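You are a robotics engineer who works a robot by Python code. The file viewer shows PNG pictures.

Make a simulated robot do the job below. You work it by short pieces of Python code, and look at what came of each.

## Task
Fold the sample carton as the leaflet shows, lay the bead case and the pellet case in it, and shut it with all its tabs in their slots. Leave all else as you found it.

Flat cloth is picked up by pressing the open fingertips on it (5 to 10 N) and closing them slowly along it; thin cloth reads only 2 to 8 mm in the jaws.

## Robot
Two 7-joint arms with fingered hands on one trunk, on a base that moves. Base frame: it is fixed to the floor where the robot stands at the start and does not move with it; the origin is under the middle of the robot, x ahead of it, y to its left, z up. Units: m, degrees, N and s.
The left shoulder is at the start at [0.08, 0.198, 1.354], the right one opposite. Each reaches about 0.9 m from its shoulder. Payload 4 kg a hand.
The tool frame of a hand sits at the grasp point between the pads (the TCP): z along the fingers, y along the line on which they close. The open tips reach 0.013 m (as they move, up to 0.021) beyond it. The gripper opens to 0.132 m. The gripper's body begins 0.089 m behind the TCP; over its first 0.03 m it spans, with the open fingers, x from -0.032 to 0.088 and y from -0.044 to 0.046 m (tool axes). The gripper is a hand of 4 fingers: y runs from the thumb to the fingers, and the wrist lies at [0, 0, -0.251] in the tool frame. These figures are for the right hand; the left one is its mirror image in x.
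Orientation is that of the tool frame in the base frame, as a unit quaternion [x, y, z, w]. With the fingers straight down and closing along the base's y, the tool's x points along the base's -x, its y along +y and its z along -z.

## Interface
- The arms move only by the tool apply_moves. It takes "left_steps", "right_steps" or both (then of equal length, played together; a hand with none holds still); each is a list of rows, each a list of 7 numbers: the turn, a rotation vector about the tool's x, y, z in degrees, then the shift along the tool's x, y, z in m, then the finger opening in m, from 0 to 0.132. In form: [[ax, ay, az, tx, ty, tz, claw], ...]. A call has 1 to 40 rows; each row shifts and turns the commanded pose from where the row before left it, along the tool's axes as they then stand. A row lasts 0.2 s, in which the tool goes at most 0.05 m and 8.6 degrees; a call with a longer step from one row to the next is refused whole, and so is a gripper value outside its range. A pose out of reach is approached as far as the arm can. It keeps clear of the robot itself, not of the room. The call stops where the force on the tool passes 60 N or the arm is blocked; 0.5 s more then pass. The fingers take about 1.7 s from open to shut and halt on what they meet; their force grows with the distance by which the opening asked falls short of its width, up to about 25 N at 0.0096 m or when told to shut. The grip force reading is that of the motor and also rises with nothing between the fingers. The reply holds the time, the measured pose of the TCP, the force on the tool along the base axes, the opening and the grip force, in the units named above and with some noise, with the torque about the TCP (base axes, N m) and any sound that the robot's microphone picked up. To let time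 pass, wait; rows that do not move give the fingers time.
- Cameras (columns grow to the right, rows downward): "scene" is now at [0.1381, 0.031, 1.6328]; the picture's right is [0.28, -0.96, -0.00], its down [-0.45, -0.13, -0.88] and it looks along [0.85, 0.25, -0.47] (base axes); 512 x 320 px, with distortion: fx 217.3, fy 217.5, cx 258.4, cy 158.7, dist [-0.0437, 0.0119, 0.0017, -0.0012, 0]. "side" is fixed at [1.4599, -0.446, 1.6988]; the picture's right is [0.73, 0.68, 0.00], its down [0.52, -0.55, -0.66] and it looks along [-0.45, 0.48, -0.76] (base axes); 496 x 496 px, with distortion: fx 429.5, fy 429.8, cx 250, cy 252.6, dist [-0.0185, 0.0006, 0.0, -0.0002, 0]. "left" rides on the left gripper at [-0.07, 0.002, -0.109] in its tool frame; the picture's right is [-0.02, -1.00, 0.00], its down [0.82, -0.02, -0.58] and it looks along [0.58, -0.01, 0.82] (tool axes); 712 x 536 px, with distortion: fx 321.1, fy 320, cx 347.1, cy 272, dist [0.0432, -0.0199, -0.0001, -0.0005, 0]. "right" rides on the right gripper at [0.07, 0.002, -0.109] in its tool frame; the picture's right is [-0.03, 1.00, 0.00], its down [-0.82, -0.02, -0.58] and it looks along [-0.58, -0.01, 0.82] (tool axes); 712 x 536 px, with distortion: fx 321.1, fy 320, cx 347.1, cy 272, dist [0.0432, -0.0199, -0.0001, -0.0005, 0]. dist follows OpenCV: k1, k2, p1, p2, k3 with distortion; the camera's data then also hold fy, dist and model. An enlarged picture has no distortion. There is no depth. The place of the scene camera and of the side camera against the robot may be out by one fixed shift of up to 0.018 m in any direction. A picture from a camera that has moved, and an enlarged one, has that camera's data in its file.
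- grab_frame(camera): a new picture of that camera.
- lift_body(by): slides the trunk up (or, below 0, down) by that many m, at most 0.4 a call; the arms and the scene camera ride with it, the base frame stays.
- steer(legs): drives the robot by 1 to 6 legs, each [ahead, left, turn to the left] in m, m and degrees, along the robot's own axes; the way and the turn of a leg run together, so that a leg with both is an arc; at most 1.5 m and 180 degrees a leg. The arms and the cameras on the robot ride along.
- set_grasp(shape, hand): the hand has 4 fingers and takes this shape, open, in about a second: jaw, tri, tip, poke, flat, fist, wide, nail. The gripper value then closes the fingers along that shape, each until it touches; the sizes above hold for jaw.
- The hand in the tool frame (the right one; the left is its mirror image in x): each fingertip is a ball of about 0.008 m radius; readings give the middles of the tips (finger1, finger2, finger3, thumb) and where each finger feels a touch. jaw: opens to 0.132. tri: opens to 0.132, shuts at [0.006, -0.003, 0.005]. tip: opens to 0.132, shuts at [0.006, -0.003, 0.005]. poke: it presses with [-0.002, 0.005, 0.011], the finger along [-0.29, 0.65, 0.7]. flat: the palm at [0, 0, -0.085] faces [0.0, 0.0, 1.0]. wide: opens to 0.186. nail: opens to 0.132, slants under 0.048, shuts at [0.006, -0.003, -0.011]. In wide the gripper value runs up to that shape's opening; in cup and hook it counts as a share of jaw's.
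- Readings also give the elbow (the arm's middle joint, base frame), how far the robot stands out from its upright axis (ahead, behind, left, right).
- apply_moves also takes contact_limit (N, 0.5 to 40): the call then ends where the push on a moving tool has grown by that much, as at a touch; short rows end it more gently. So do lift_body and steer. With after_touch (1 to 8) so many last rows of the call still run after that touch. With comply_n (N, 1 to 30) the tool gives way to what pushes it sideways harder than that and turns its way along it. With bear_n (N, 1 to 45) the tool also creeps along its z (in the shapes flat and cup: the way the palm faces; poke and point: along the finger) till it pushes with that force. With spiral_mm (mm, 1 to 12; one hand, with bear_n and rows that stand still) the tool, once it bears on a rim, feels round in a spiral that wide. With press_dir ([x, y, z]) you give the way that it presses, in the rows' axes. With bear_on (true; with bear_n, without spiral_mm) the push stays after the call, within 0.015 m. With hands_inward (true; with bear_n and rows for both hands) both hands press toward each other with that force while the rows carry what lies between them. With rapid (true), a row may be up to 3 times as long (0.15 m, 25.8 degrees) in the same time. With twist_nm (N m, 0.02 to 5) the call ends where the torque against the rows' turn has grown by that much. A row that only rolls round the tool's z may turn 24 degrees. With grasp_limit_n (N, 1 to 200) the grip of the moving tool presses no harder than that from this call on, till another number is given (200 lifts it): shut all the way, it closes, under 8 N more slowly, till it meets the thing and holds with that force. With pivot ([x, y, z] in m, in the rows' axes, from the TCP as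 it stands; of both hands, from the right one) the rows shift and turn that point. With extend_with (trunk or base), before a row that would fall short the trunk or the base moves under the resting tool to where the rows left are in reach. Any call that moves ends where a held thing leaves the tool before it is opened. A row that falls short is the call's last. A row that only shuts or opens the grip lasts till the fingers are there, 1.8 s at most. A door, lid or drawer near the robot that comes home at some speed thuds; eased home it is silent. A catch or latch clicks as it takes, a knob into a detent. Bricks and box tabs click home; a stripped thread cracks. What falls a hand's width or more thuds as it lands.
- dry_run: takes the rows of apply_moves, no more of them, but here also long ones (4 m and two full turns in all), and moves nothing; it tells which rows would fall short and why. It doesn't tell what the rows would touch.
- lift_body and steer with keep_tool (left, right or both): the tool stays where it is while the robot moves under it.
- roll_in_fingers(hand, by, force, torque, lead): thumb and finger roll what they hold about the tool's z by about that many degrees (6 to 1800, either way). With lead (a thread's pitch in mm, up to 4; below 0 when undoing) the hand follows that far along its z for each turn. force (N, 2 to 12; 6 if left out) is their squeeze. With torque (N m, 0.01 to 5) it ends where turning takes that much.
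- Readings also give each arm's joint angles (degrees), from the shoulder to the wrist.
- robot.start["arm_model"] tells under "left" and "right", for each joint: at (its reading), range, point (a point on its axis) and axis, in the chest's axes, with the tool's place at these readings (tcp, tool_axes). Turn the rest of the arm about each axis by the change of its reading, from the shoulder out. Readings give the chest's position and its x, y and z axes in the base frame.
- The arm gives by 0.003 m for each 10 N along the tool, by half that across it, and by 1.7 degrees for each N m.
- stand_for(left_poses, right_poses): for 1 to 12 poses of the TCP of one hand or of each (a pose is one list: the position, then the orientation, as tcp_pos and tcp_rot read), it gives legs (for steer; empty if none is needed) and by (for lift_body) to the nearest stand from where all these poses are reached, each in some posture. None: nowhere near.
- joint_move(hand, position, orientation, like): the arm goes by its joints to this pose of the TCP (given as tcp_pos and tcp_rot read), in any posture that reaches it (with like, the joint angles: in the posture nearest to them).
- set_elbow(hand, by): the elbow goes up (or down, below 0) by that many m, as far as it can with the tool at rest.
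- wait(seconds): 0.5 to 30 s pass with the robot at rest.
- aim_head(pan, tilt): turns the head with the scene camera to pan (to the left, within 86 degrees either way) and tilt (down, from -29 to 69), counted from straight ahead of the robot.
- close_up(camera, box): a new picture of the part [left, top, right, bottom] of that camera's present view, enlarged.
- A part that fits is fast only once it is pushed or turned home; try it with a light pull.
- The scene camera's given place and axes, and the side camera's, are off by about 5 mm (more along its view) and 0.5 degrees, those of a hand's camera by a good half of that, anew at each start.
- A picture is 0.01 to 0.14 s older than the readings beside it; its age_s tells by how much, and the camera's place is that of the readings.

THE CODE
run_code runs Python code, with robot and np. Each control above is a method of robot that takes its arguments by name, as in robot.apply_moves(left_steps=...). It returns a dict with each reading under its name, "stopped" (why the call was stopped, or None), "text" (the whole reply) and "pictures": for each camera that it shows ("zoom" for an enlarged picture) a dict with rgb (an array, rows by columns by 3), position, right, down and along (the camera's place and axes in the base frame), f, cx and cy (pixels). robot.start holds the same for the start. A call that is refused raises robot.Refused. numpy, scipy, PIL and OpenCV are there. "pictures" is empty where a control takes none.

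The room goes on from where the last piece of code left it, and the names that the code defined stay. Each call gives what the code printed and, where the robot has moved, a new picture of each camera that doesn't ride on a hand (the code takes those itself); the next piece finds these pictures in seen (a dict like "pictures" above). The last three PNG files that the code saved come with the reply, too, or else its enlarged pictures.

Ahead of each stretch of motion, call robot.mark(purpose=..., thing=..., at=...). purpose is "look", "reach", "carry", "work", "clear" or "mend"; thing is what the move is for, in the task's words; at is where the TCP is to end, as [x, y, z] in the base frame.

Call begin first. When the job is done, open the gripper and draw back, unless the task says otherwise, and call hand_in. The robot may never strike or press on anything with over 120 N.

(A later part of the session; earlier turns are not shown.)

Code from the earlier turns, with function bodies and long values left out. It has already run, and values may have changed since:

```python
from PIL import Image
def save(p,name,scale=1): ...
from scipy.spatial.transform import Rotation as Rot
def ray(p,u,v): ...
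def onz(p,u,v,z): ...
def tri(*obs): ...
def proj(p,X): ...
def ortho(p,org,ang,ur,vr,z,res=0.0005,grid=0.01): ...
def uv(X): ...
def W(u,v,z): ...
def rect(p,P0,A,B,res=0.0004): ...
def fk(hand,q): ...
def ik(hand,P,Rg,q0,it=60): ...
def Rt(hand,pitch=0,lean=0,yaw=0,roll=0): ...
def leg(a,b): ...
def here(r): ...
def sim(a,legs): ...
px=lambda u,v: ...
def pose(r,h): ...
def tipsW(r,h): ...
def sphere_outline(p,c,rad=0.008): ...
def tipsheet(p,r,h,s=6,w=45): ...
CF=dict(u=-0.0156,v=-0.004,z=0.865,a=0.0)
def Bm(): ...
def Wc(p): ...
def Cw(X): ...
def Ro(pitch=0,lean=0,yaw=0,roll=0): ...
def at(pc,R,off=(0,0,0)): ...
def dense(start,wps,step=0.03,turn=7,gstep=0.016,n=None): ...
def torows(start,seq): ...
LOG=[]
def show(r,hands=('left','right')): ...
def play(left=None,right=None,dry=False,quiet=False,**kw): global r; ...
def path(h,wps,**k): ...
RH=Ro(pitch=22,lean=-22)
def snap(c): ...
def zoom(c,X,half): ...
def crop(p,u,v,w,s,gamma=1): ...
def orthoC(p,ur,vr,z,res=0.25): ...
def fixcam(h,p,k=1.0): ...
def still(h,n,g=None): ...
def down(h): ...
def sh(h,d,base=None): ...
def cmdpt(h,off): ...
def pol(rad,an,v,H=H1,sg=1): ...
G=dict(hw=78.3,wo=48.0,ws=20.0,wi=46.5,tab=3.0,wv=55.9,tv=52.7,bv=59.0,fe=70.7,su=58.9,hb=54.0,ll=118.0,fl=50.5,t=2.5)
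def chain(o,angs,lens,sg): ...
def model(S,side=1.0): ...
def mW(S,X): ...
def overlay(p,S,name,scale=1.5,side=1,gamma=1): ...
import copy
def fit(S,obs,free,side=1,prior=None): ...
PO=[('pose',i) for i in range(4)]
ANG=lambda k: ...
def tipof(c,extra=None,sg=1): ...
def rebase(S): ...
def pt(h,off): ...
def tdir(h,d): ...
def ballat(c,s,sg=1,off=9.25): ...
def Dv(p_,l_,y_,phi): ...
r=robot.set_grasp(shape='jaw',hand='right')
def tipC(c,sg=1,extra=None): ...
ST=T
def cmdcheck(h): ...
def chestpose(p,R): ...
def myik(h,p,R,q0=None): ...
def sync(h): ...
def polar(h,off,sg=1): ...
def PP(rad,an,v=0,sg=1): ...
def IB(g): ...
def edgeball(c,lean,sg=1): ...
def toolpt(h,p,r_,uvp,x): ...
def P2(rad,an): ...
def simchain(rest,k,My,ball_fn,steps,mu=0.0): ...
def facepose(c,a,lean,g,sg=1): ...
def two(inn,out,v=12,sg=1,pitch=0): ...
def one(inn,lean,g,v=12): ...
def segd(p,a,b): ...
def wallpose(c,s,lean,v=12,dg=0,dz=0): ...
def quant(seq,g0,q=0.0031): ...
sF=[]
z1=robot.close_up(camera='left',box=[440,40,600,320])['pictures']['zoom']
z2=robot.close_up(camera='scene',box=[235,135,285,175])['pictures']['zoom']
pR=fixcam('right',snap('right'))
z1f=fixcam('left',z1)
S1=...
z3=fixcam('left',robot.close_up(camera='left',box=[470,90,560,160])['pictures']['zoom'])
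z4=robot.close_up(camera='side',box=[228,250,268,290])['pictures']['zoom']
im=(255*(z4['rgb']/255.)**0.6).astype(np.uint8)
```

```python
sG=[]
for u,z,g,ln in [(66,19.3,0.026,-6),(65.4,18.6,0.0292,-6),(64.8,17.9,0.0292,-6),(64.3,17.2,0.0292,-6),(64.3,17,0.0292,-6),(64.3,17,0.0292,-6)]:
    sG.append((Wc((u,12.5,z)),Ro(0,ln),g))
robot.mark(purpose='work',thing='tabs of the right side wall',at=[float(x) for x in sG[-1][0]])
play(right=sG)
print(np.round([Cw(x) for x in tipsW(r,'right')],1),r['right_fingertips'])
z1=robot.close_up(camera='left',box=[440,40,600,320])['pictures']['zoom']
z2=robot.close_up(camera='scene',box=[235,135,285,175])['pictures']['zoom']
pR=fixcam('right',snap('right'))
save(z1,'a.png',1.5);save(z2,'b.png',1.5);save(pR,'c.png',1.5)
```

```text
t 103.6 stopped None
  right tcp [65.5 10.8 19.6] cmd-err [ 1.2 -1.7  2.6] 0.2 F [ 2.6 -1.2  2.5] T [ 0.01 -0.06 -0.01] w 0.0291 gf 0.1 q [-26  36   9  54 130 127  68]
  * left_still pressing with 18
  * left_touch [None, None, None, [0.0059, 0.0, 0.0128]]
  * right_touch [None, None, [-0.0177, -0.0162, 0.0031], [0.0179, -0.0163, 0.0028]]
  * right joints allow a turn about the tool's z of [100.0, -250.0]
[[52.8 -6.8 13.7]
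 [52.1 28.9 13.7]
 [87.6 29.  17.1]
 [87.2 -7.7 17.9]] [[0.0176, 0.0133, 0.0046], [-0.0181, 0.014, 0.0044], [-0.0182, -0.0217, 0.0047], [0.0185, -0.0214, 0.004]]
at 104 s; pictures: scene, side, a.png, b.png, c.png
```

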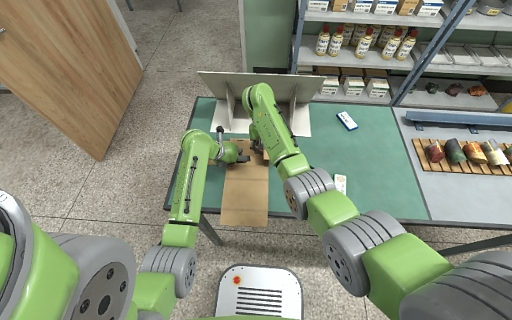

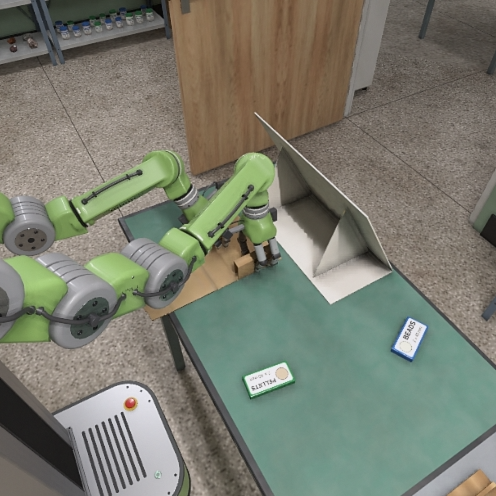

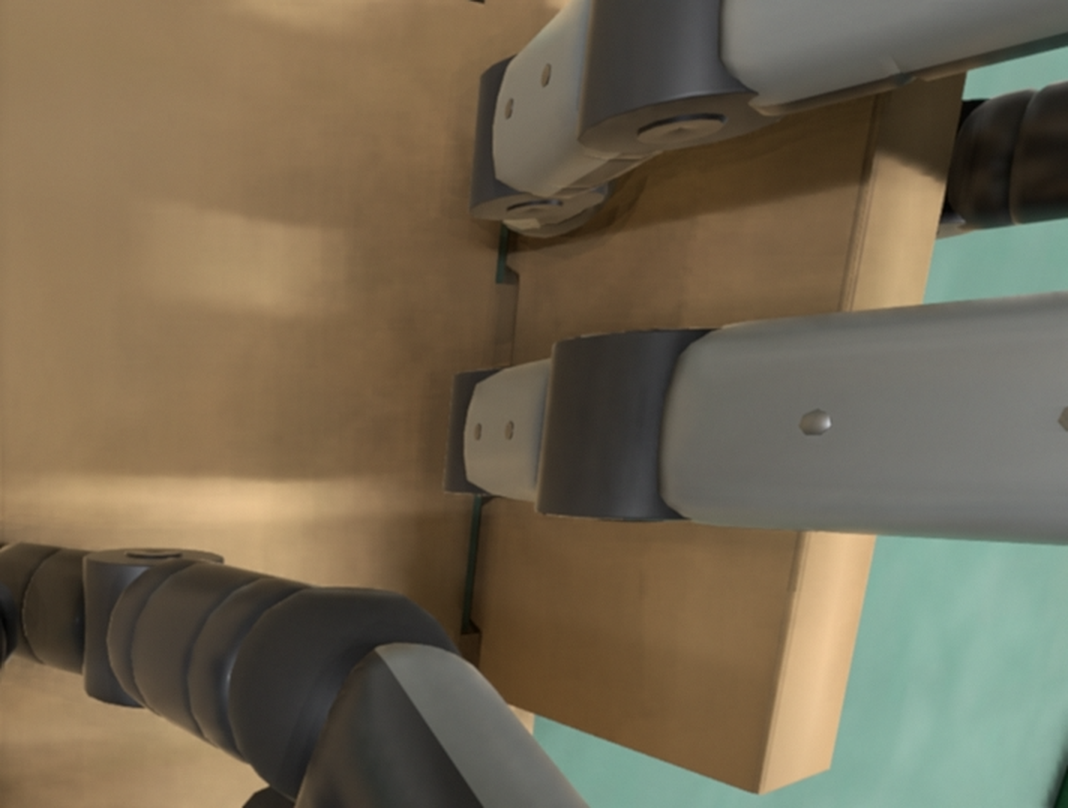

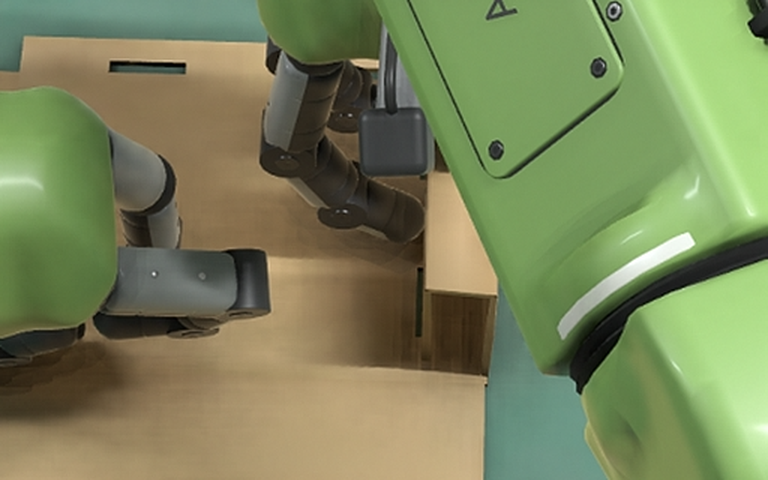

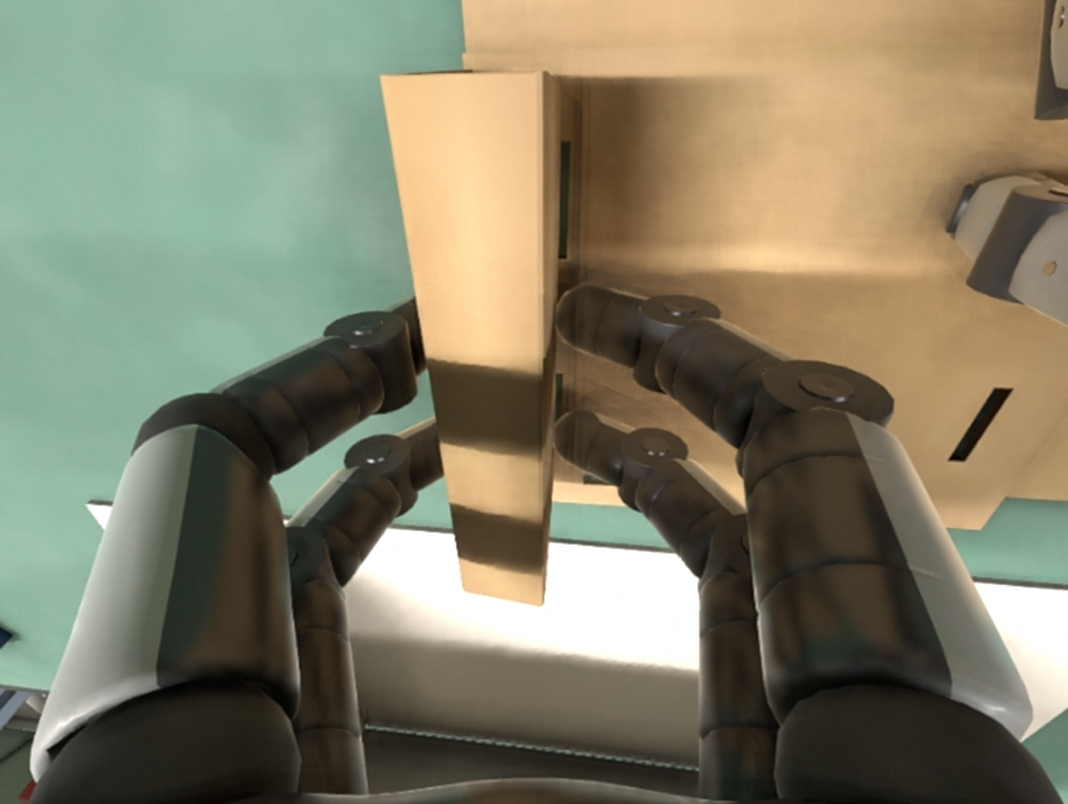

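```python
z3=fixcam('left',robot.close_up(camera='left',box=[470,90,560,160])['pictures']['zoom'])
z5=fixcam('left',robot.close_up(camera='left',box=[460,200,580,290])['pictures']['zoom'])
z1f=fixcam('left',z1)
S1=fit(S1,[(z1f,1.5,{'R2b-':(831,768),'R3b-':(760,795),'Rsi2f+':(497,282),'Rsi1b+':(461,633),'Rti0f-':(520,275)}),(pR,1.5,{'R2b-':(381,75),'R3b-':(546,72),'R2f-':(463,591),'R3f-':(543,605),'Rsi1b+':(571,141),'Rsi2b+':(567,259)})],PO+ANG('R'))
print(chain((G['hw'],1.25),S1['R'],[48,20,49.5],1)[0])
def gam(p,name,g=0.7,s=1.5):
    im=(255*(p['rgb']/255.)**g).astype(np.uint8);im=Image.fromarray(im);im.resize((int(im.width*s),int(im.height*s)),Image.LANCZOS).save(name)
gam(z3,'a.png');gam(z5,'b.png')
z4=robot.close_up(camera='side',box=[228,250,268,290])['pictures']['zoom'];gam(z4,'c.png',0.6,2)
```

```text
{'R': [88.8, 84.0, 98.3], 'L': [0, 0, 0], 'B': [0, 0, 0], 'pose': [-1.1, 3.0, -2.3, -0.4]} res [ 2.  -3.8  0.7 -4.2 -1.2 -4.1  0.6 -0.5  0.3 -3.3  1.2 -4.5  0.9 -5.5 -0.4 -1.4  0.6 -0.3 -0.6 -0.1 -0.4 -1.7]
[array([78.3 ,  1.25]), array([79.2867, 49.2399]), array([59.4416, 51.7245]), array([60.435 ,  2.2344])]
at 104 s; pictures: a.png, b.png, c.png
```

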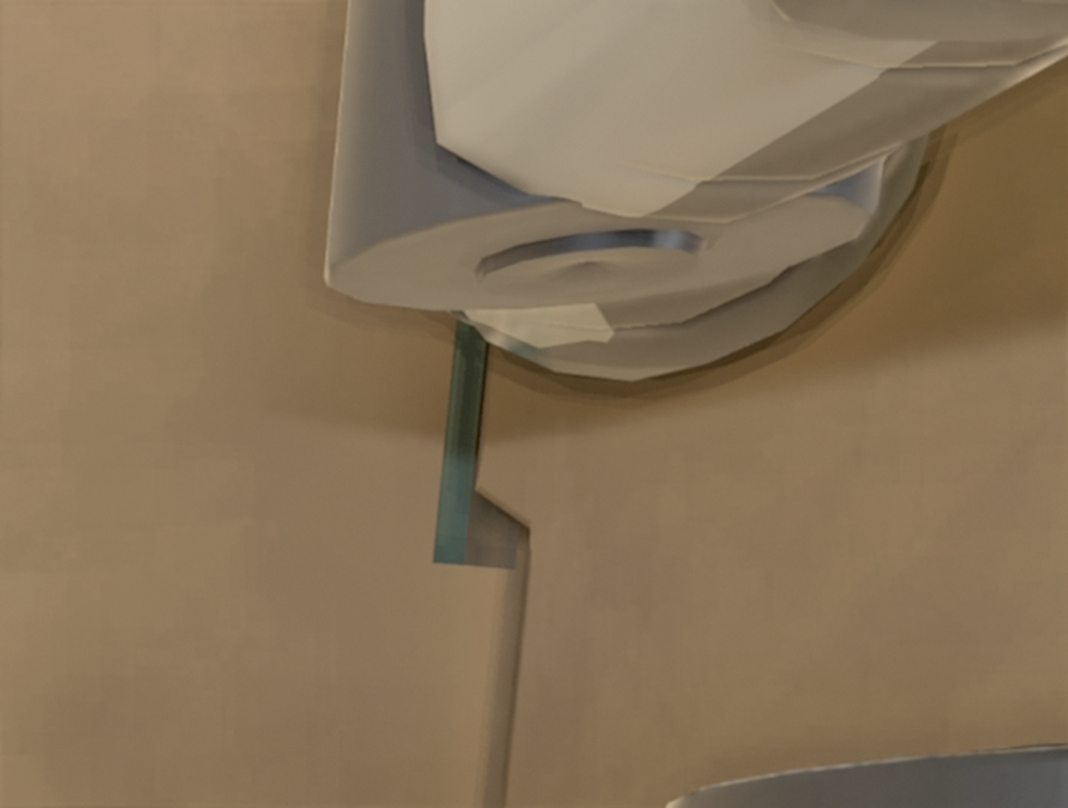

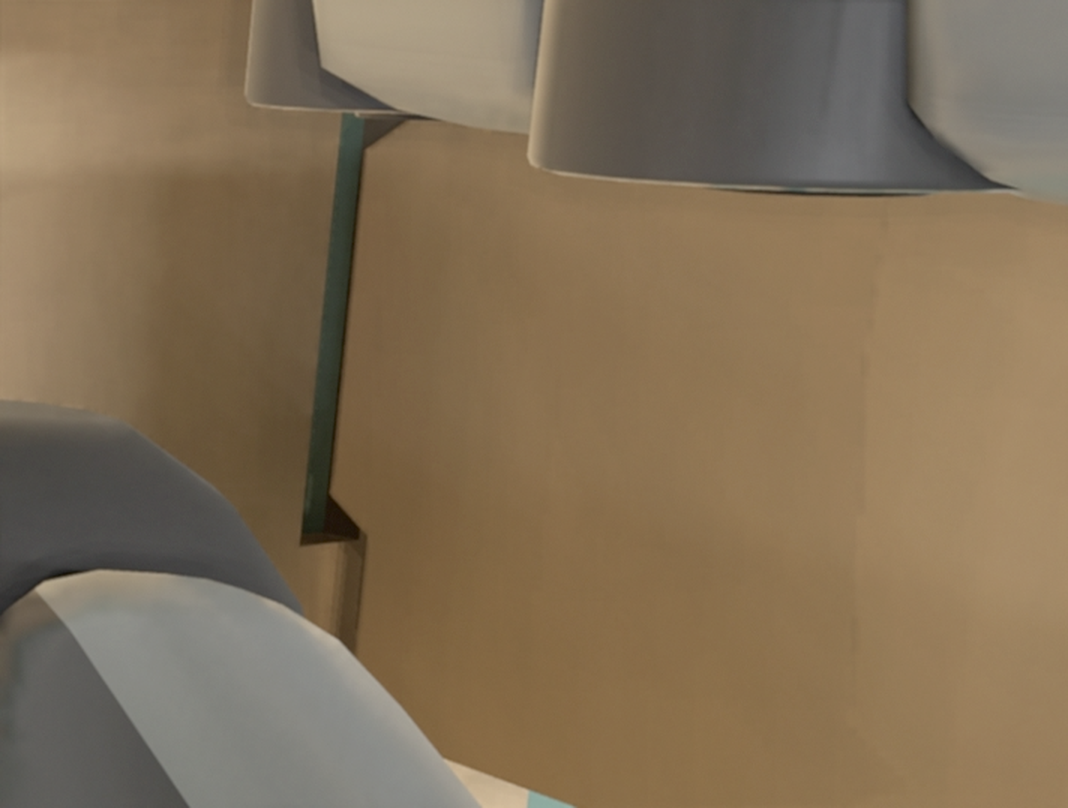

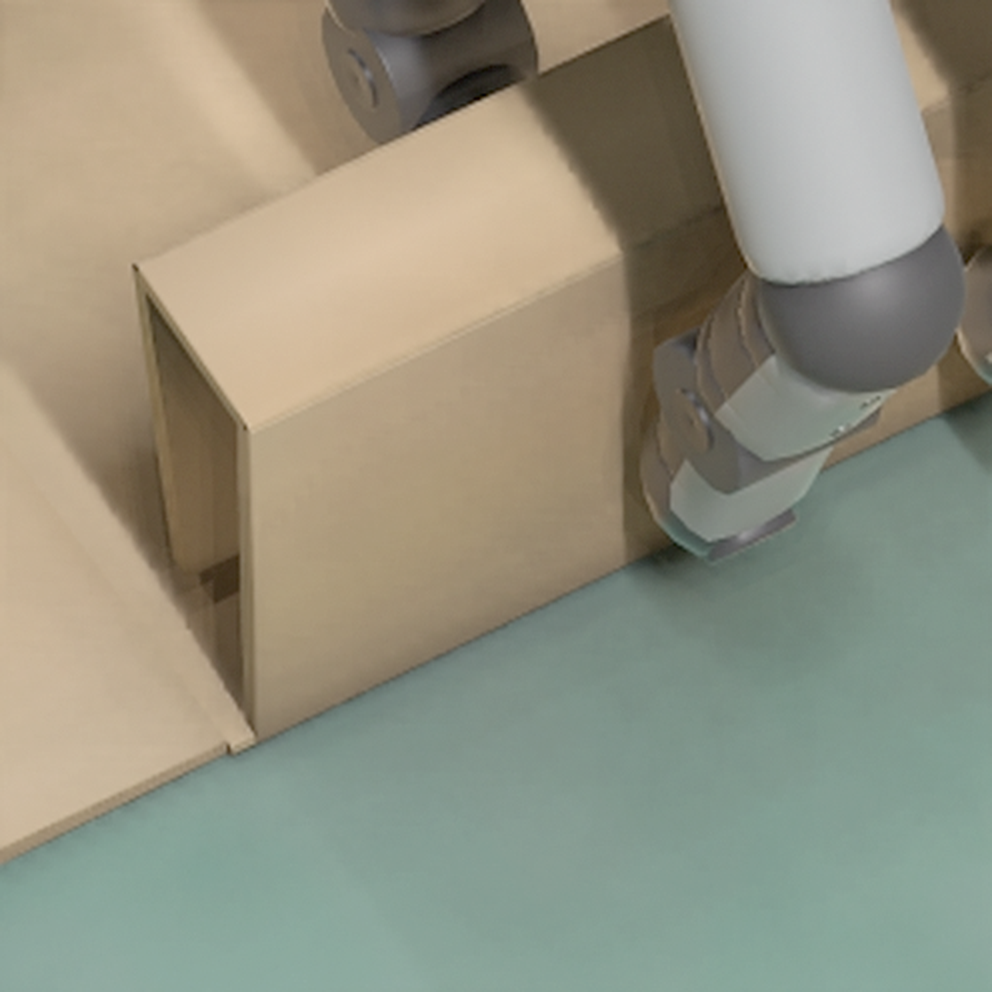

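```python
z6=fixcam('right',robot.close_up(camera='right',box=[320,70,440,200])['pictures']['zoom'])
gam(z6,'a.png',0.55,1.5);print(Cw(z6['position']),z6['f'],z6['rgb'].shape)
z7=robot.close_up(camera='scene',box=[252,148,272,166])['pictures']['zoom'];gam(z7,'b.png',0.55,1.5);print(Cw(z7['position']))
```

```text
[ 52.5104 -52.5397 123.2065] 1351.8 (539, 712, 3)
[  57.8498 -452.5246  714.4   ]
at 104 s; pictures: a.png, b.png
```

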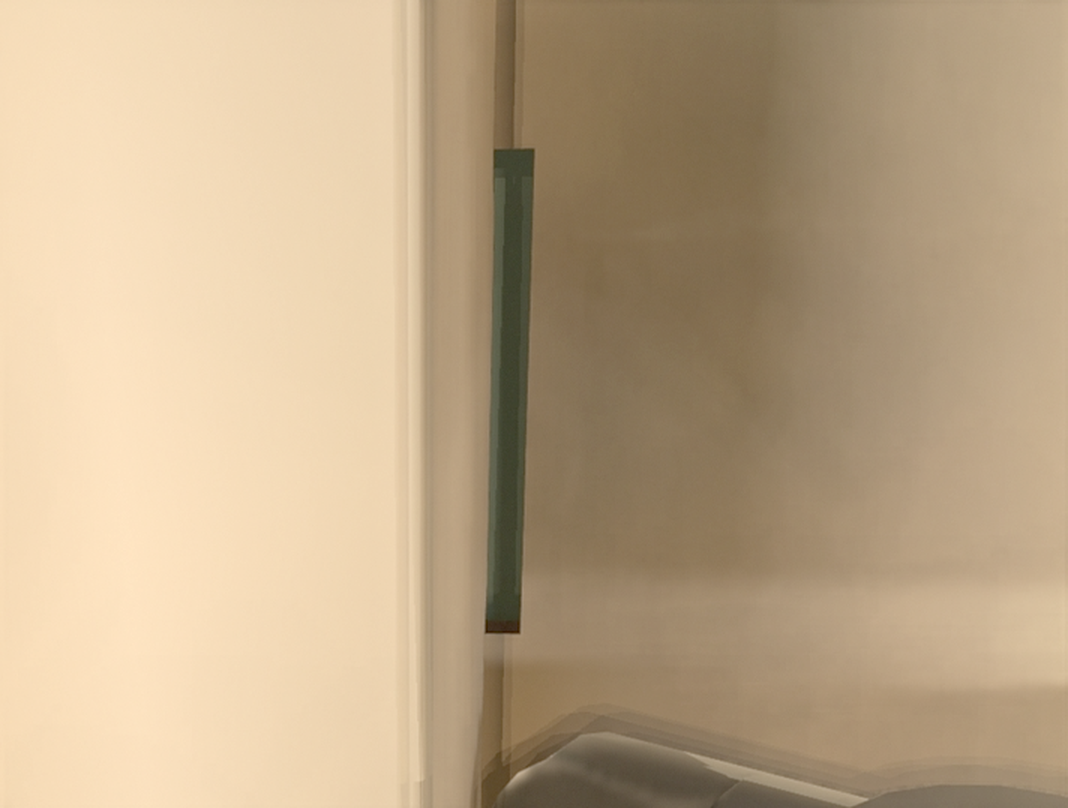

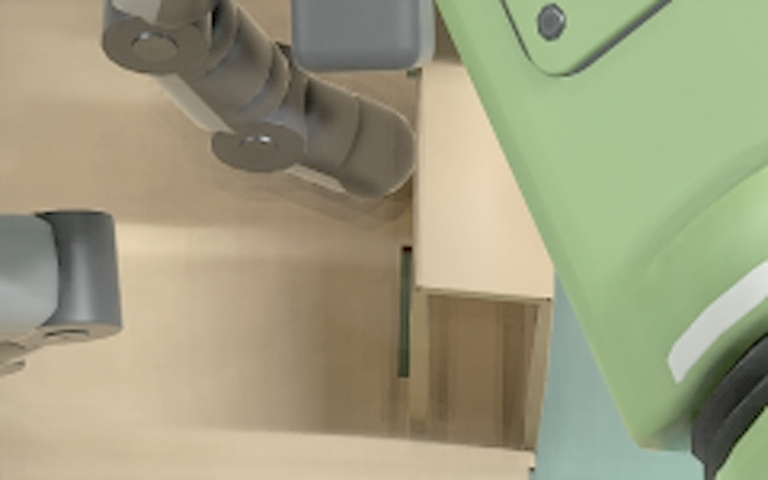

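```python
sH=[(Wc((u,12.5,17)),Ro(0,-6),0.0292) for u in (63.3,62.3,61.3,61.3,61.3)]
robot.mark(purpose='work',thing='tabs of the right side wall',at=[float(x) for x in sH[-1][0]])
play(right=sH)
print(np.round([Cw(x) for x in tipsW(r,'right')],1),r['right_fingertips'])
z3=fixcam('left',robot.close_up(camera='left',box=[470,90,560,160])['pictures']['zoom'])
z6=fixcam('right',robot.close_up(camera='right',box=[320,70,440,200])['pictures']['zoom'])
z4=robot.close_up(camera='side',box=[228,250,268,290])['pictures']['zoom'];gam(z4,'c.png',0.6,2)
gam(z3,'a.png');gam(z6,'b.png',0.55)
```

```text
t 104.7 stopped None
  right tcp [63.2 12.1 18.8] cmd-err [ 1.9 -0.4  1.8] 0.2 F [ 4.9 -0.1  2.2] T [ 0.05 -0.06 -0.02] w 0.0302 gf 0.0 q [-26  36   9  54 130 126  68]
  * left_mean force [-0.2, -2.78, 18.42]
  * left_still pressing with 18
  * left_touch [None, None, None, [0.0063, 0.0001, 0.0129]]
  * right_mean force [4.09, -1.48, 2.04]
  * right_touch [[0.0187, 0.0075, 0.0039], [-0.0181, 0.0077, 0.0051], [-0.0177, -0.0172, 0.0042], [0.0173, -0.0166, 0.004]]
  * right joints allow a turn about the tool's z of [100.0, -250.0]
  * heard click, click
[[49.8 -5.6 15. ]
 [49.8 30.3 12.9]
 [87.2 30.7 16.5]
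 [86.4 -5.3 17.6]] [[0.0178, 0.0137, 0.0024], [-0.0181, 0.014, 0.0044], [-0.0186, -0.0236, 0.0048], [0.0174, -0.023, 0.0036]]
at 105 s; pictures: scene, side, c.png, a.png, b.png
```

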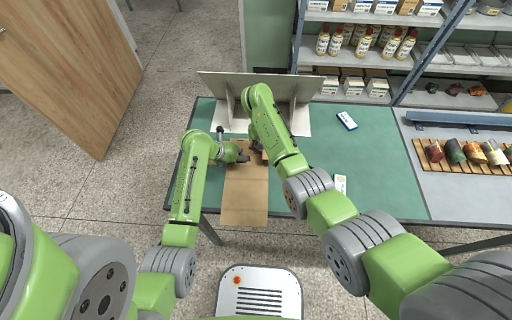

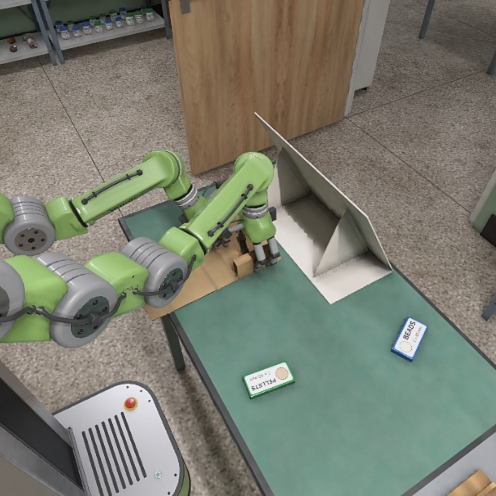

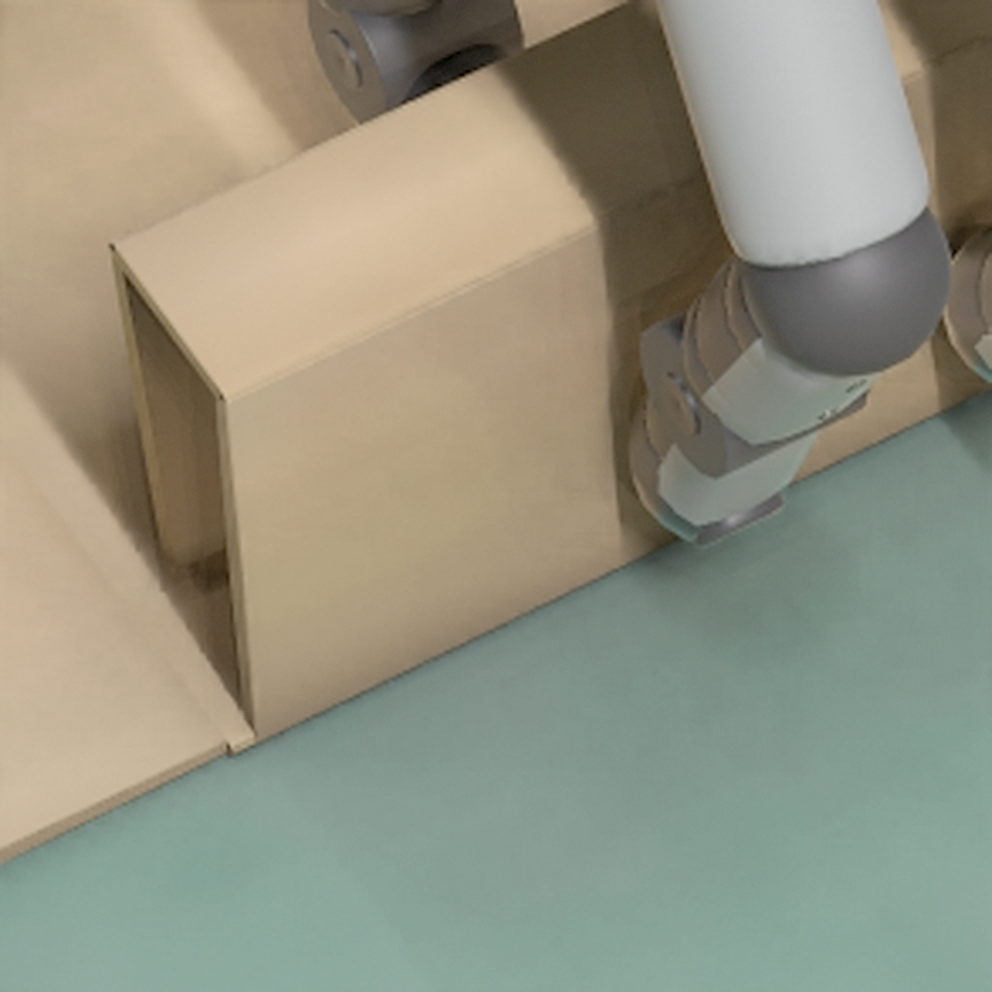

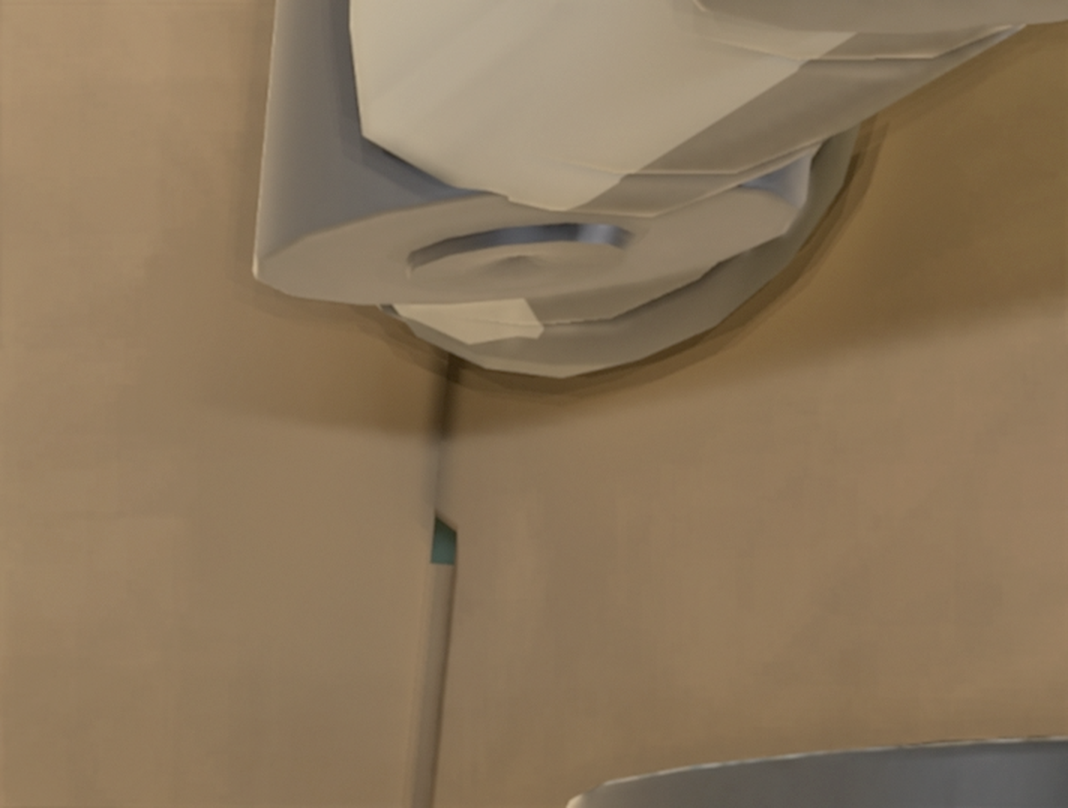

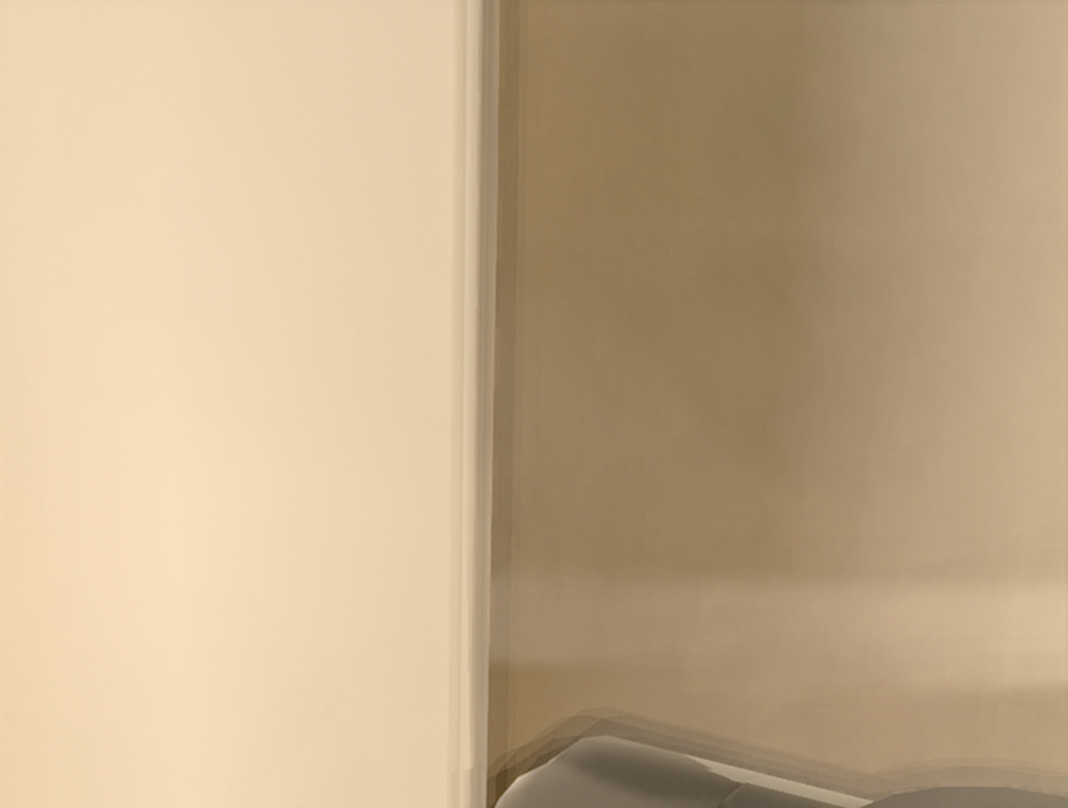

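```python
ST['R']=[90,90,90]
zs=robot.close_up(camera='scene',box=[150,110,300,235])['pictures']['zoom'];print(zs['rgb'].shape)
zd=robot.close_up(camera='side',box=[105,160,305,360])['pictures']['zoom']
save(zs,'a.png',2);save(zd,'b.png',2)
pL=fixcam('left',snap('left'));save(pL,'c.png',1.5)
```

```text
(320, 512, 3)
at 105 s; pictures: a.png, b.png, c.png
```

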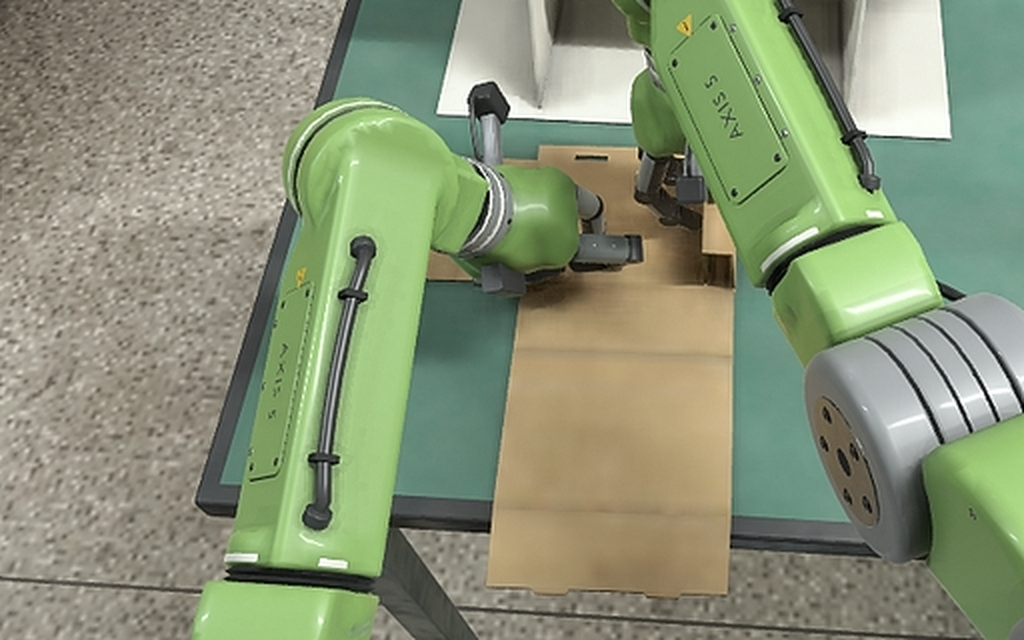

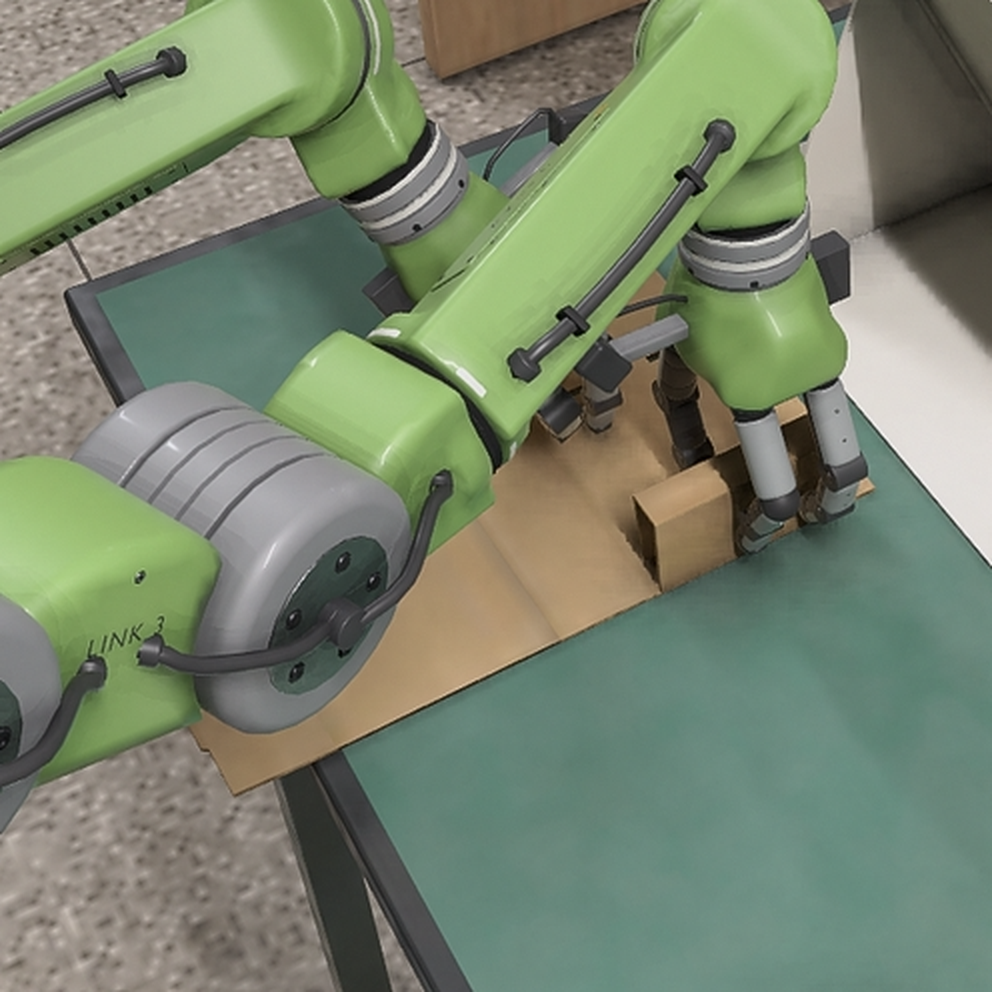

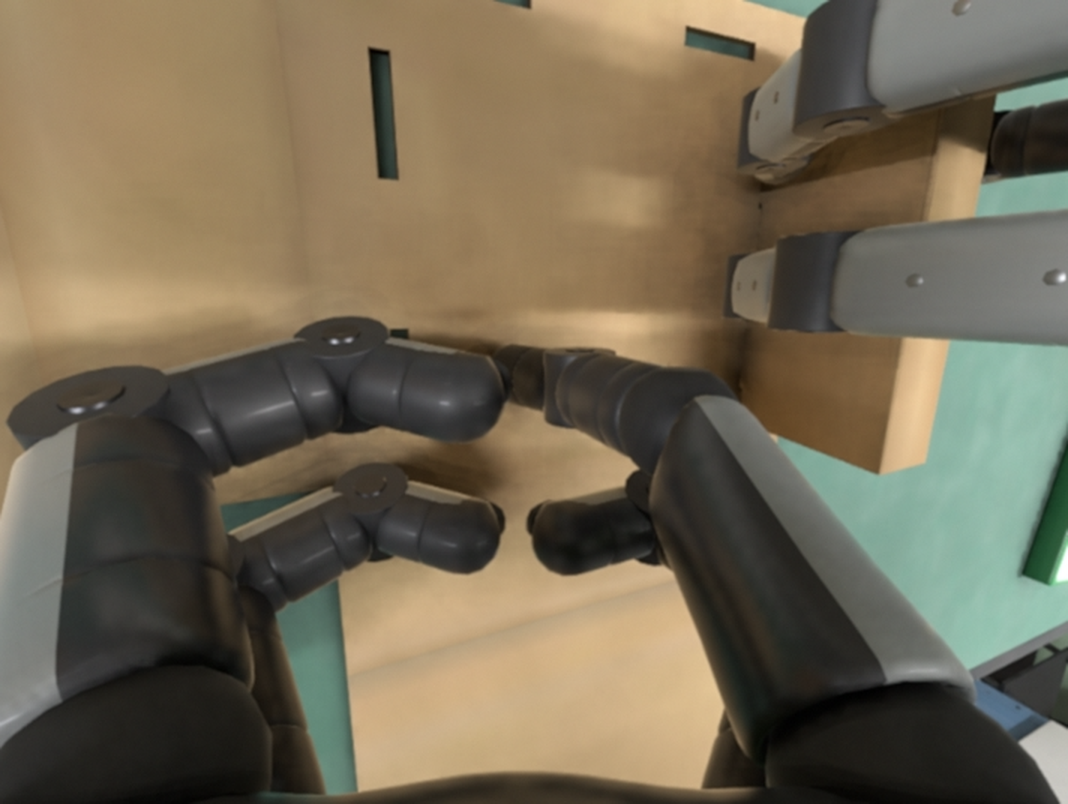

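```python
Ss=fit(ST,[(zs,2,{'Fl+':(540,146),'B1r+':(734,288),'B2l+':(513,349),'B2r+':(732,358),'B3l+':(495,508),'B3r+':(729,518),'B4l+':(486,586),'B4r+':(727,595)})],PO)
def inC(S,p,sc,xy,z=0):
    """pixel -> carton's own frame of state S, on the plane z"""
    du,dv,dz,da=S['pose'];u,v=(np.array(xy)+0.5)/sc-0.5
    X=Cw(onz(p,u,v,Wc((0,0,dz+z))[2]))-[du,dv,dz];return Rot.from_euler('z',-da,degrees=True).apply(X)
for nm,xy in dict(e1=(347,0),e2=(314,105),e3=(258,290),corner=(195,500),matcorner=(221,485),front=(870,545),plateL=(436,114),plateR=(951,139),triL=(541,110),triR=(848,118)).items(): print(nm,np.round(inC(Ss,zs,2,xy),1))
Sd=fit(ST,[(zd,2,{'Fr+':(874,488),'B1r+':(655,597),'B2r+':(560,641),'B4r+':(232,794),'R2b-':(656,527),'R3b-':(632,496)})],PO)
for nm,xy in dict(e1=(600,95),e2=(320,194),corner=(65,291),matcorner=(96,294),front=(312,765)).items(): print(nm,np.round(inC(Sd,zd,2,xy),1))
```

```text
{'R': [90, 90, 90], 'L': [0, 0, 0], 'B': [0, 0, 0], 'pose': [5.5, 14.7, 3.0, -0.4]} res [ 0.2 -0.2 -0.4  1.4  0.5  0.2  0.2 -0.9 -0.9  0.5  0.7 -0.5 -0.2 -0.  -0.  -0.3]
e1 [-267.5  228.2   -0. ]
e2 [-271.3  108.2   -0. ]
e3 [-275.4  -69.1   -0. ]
corner [-278.8 -231.    -0. ]
matcorner [-264.1 -220.1   -0. ]
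front [ 170.  -245.8   -0. ]
plateL [-168.6  102.2   -0. ]
plateR [254.   90.7   0. ]
triL [-82.3 109.4  -0. ]
triR [171.3 109.6  -0. ]
{'R': [90, 90, 90], 'L': [0, 0, 0], 'B': [0, 0, 0], 'pose': [4.1, 8.2, 1.8, -0.0]} res [-0.6 -0.6 -0.4 -2.2 -1.2 -0.8 -0.5  0.2  1.1  1.4  1.6  1.9]
e1 [-268.8  106.8   -0. ]
e2 [-276.2  -76.2   -0. ]
corner [-277.2 -230.8   -0. ]
matcorner [-265.9 -217.    -0. ]
front [  80.2 -243.2    0. ]
at 105 s; pictures: none, as the robot has not moved
```

```python
CF_old=dict(CF)
def moved(p,R,d,da):
    """rigid motion of a hand pose with the carton"""
    o=Wc((0,0,0));Rz=Rot.from_euler('z',da,degrees=True).as_matrix();return Wc(d)+Rz@(p-o),Rz@R
def RL(lean,pitch=0,yaw=0): return Ro(pitch,-lean,-yaw,180)   # mirrored: lean + = outward
pR0=Wc((64,12.5,20));RR0=Ro(0,-4)
pR1,RR1=moved(pR0,Ro(0,-3),(-100,-60,0),-1.4)
S_=copy.deepcopy(ST);S_['pose']=[-100,-60,0,-1.4];rebase(S_);CF_new=dict(CF)
pLh,RLh=Wc((-172,0,72)),RL(18)
tests=[((-153,0,2),17),((-150,0,25),-16),((-145,0,20),-20),((-120,0,65),-15),((-150,0,70),15),((-100,0,58),26),((-60,0,25),0)]
q=None
for pc,l in tests:
    q,e=myik('left',Wc(pc),RL(l),np.array([9,-22,-27,67,-130,-151,-39.]) if q is None else q);print(pc,l,q,e)
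print('right',myik('right',pR1,RR1))
CF.update(CF_old)
for rl in (0,45,90,135,180,-45,-90): print(rl,myik('left',Wc((-150,-50,80)),Ro(10,-20,0,rl)))
print([ (j['range']) for j in robot.start['arm_model']['left']['joints']] if 'joints' in robot.start['arm_model']['left'] else robot.start['arm_model']['left'])
```

```text
(-153, 0, 2) 17 [-106  -65  -25  124  -68  -56 -161] 0.5719
(-150, 0, 25) -16 [-106  -65  -25  146   -2  -61  171] 0.7676
(-145, 0, 20) -20 [-106  -65  -25  146    0  -59  171] 0.7825
(-120, 0, 65) -15 [-106  -65  -25  146    4  -61  171] 0.7886
(-150, 0, 70) 15 [-106  -65  -25  146  -36  -72  171] 0.6047
(-100, 0, 58) 26 [-106  -65  -25  145  -41  -77  171] 0.5516
(-60, 0, 25) 0 [-106  -65  -25  146    1  -69  171] 0.7413
right (array([-37,  34,  10,  57, 131, 129,  80]), np.float64(0.0))
0 (array([  17,  -21,   73,   56,   67, -127,  128]), np.float64(0.0))
45 (array([  17,  -18,   65,   63,   70, -132,   87]), np.float64(0.0))
90 (array([  17,  -15,   60,   68,   73, -134,   45]), np.float64(0.0))
135 (array([  17,  -13,   56,   71,   74, -137,    2]), np.float64(0.0))
180 (array([  17,  -12,   52,   74,   76, -139,  -41]), np.float64(0.0))
-45 (array([  17,  -27,   89,   38,   61, -117,  164]), np.float64(0.0004))
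-90 (array([  20,  -37,   94,   20,   59, -106,  171]), np.float64(0.2052))
{'at': [6.86, -44.56, 84.96, 71.62, 58.73, -146.27, 141.86], 'range': [[-107.0, 107.0], [-66.0, 124.0], [-26.0, 95.0], [2.0, 147.0], [-164.0, 164.0], [-164.0, 164.0], [-172.0, 172.0]], 'point': [[0.078, 0.1972, 0.1003], [0.0781, 0.1972, 0.0003], [-0.0387, 0.1832, -0.1195], [0.0968, 0.1995, -0.2239], [0.2, 0.2119, -0.2205], [0.3909, 0.2349, -0.1425], [0.3911, 0.235, -0.2125]], 'axis': [[-0.0014, -0.0002, 1.0], [0.1195, -0.9928, 0.0], [0.1195, -0.9928, 0.0], [0.1195, -0.9928, 0.0], [-0.9199, -0.1107, -0.3762], [-0.6829, -0.5349, 0.4976], [-0.0028, -0.0012, 1.0]], 'slides': [False, False, False, False, False, False, False], 'tcp': [0.3916, 0.2352, -0.3938], 'tool_axes': [[-1.0, 0.0007, -0.0028], [0.0007, 1.0, 0.0012], [0.0028, 0.0012, -1.0]]}
at 105 s; pictures: none, as the robot has not moved
```

```python
CF.update(CF_new)
q=np.array([17,-12,52,74,76,-139,-41.])
for pc,l in [((-172,0,72),18)]+tests:
    q,e=myik('left',Wc(pc),RL(l),q.astype(float));print(pc,l,q,e)
CF.update(CF_old)
```

```text
(-172, 0, 72) 18 [  29    0   65   37   73 -143  -58] 0.0001
(-153, 0, 2) 17 [  27    2   47   49   65 -133  -64] 0.0
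(-150, 0, 25) -16 [   9   -8   50   63   30 -129  -55] 0.0
(-145, 0, 20) -20 [   6   -9   51   62   24 -126  -54] 0.0
(-120, 0, 65) -15 [   5  -14   68   53   34 -133  -49] 0.0
(-150, 0, 70) 15 [  26   -6   76   31   64 -135  -61] 0.0
(-100, 0, 58) 26 [  25   -7   76   26   73 -132  -61] 0.0
(-60, 0, 25) 0 [   6  -17   75   41   42 -122  -53] 0.0
at 105 s; pictures: none, as the robot has not moved
```

```python
sync('left')
wL=[(Wc((-42,-30,45)),RH,0.0),(Wc((-170,-45,80)),Ro(10,-20,0,90),0.0),(pLh,RLh,0.0)]
sL=path('left',wL,step=0.017,turn=8.2)
def ease(a,b,n):
    out=[]
    for k in range(1,n+1):
        s=k/n;s=s*s*(3-2*s)
        out.append((a[0]+s*(b[0]-a[0]),a[1]@Rot.from_rotvec(s*Rot.from_matrix(a[1].T@b[1]).as_rotvec()).as_matrix(),b[2]))
    return out
sR=[(Wc((63,12.5,18.5)),Ro(0,-5),0.0292),(pR0,RR0,0.022),(pR0,RR0,0.018),(pR0,RR0,0.018),(pR0,RR0,0.018)]
sR+=ease(sR[-1],(pR1,RR1,0.018),14)
print(len(sL),len(sR))
play(left=sL,right=sR,dry=True)
```

```text
25 19
25 rows: every row is in reach
left fingertips at the last pose, as now bent (base frame): [[0.655, 0.062, 0.963], [0.665, 0.097, 0.962], [0.645, 0.103, 0.956], [0.661, 0.079, 0.923]]
right fingertips at the last pose, as now bent (base frame): [[0.871, 0.013, 0.88], [0.881, 0.048, 0.879], [0.917, 0.037, 0.881], [0.906, 0.003, 0.881]]
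at 105 s; pictures: scene, side
```

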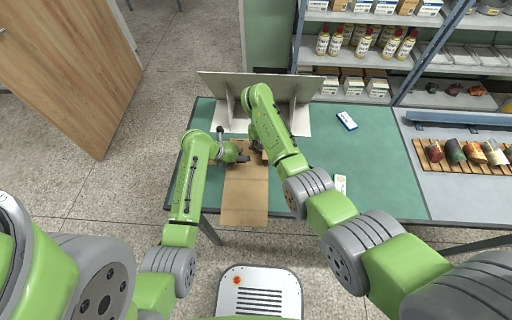

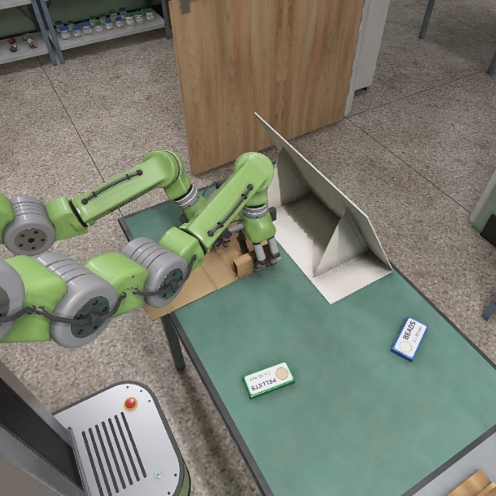

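```python
robot.mark(purpose='carry',thing='sample carton',at=[float(x) for x in pR1])
play(left=sL,right=sR,grasp_limit_n=8)
CF.update(CF_new);show(r)
pR=fixcam('right',snap('right'));pL=fixcam('left',snap('left'))
overlay(pR,ST,'a.png',1.5,-1);overlay(pL,ST,'b.png',1.5,1)
```

```text
t 110.8 stopped None
  left tcp [-270.6  -59.    63.8] cmd-err [ 1.3 -3.2 -8.2] 0.5 F [0.8 0.6 0.5] T [0.   0.02 0.01] w 0.0 gf 0.1 q [  29    2   52   53   83 -154  -46]
  right tcp [-36.2 -50.1  19.6] cmd-err [-0.5 -1.1 -0.4] 0.5 F [0.8 0.5 0.5] T [-0.02 -0.03  0.02] w 0.0258 gf 8.0 q [-38  34   7  62 129 132  78]
  * right_touch [[0.0182, 0.0071, 0.0048], [-0.018, 0.0075, 0.0045], [-0.0177, -0.0147, 0.0037], [0.018, -0.0159, 0.0051]]
  * left joints allow a turn about the tool's z of [130.0, -240.0]
  * right joints allow a turn about the tool's z of [90.0, -260.0]
t 110.8 stopped None
  left tcp [-170.6   -3.1   63.8] cmd-err [ 1.4 -3.1 -8.2] 0.5 F [0.7 0.6 0.5] T [0.   0.02 0.01] w 0.0 gf 0.1 q [  29    2   52   53   83 -154  -46]
  right tcp [63.5 11.4 19.6] cmd-err [-0.5 -1.1 -0.4] 0.5 F [0.8 0.5 0.5] T [-0.02 -0.03  0.02] w 0.0258 gf 8.0 q [-38  34   7  62 129 132  78]
  * right_touch [[0.0182, 0.0071, 0.0048], [-0.018, 0.0075, 0.0045], [-0.0177, -0.0147, 0.0037], [0.018, -0.0159, 0.0051]]
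  * left joints allow a turn about the tool's z of [130.0, -240.0]
  * right joints allow a turn about the tool's z of [90.0, -260.0]
at 111 s; pictures: scene, side, a.png, b.png
```

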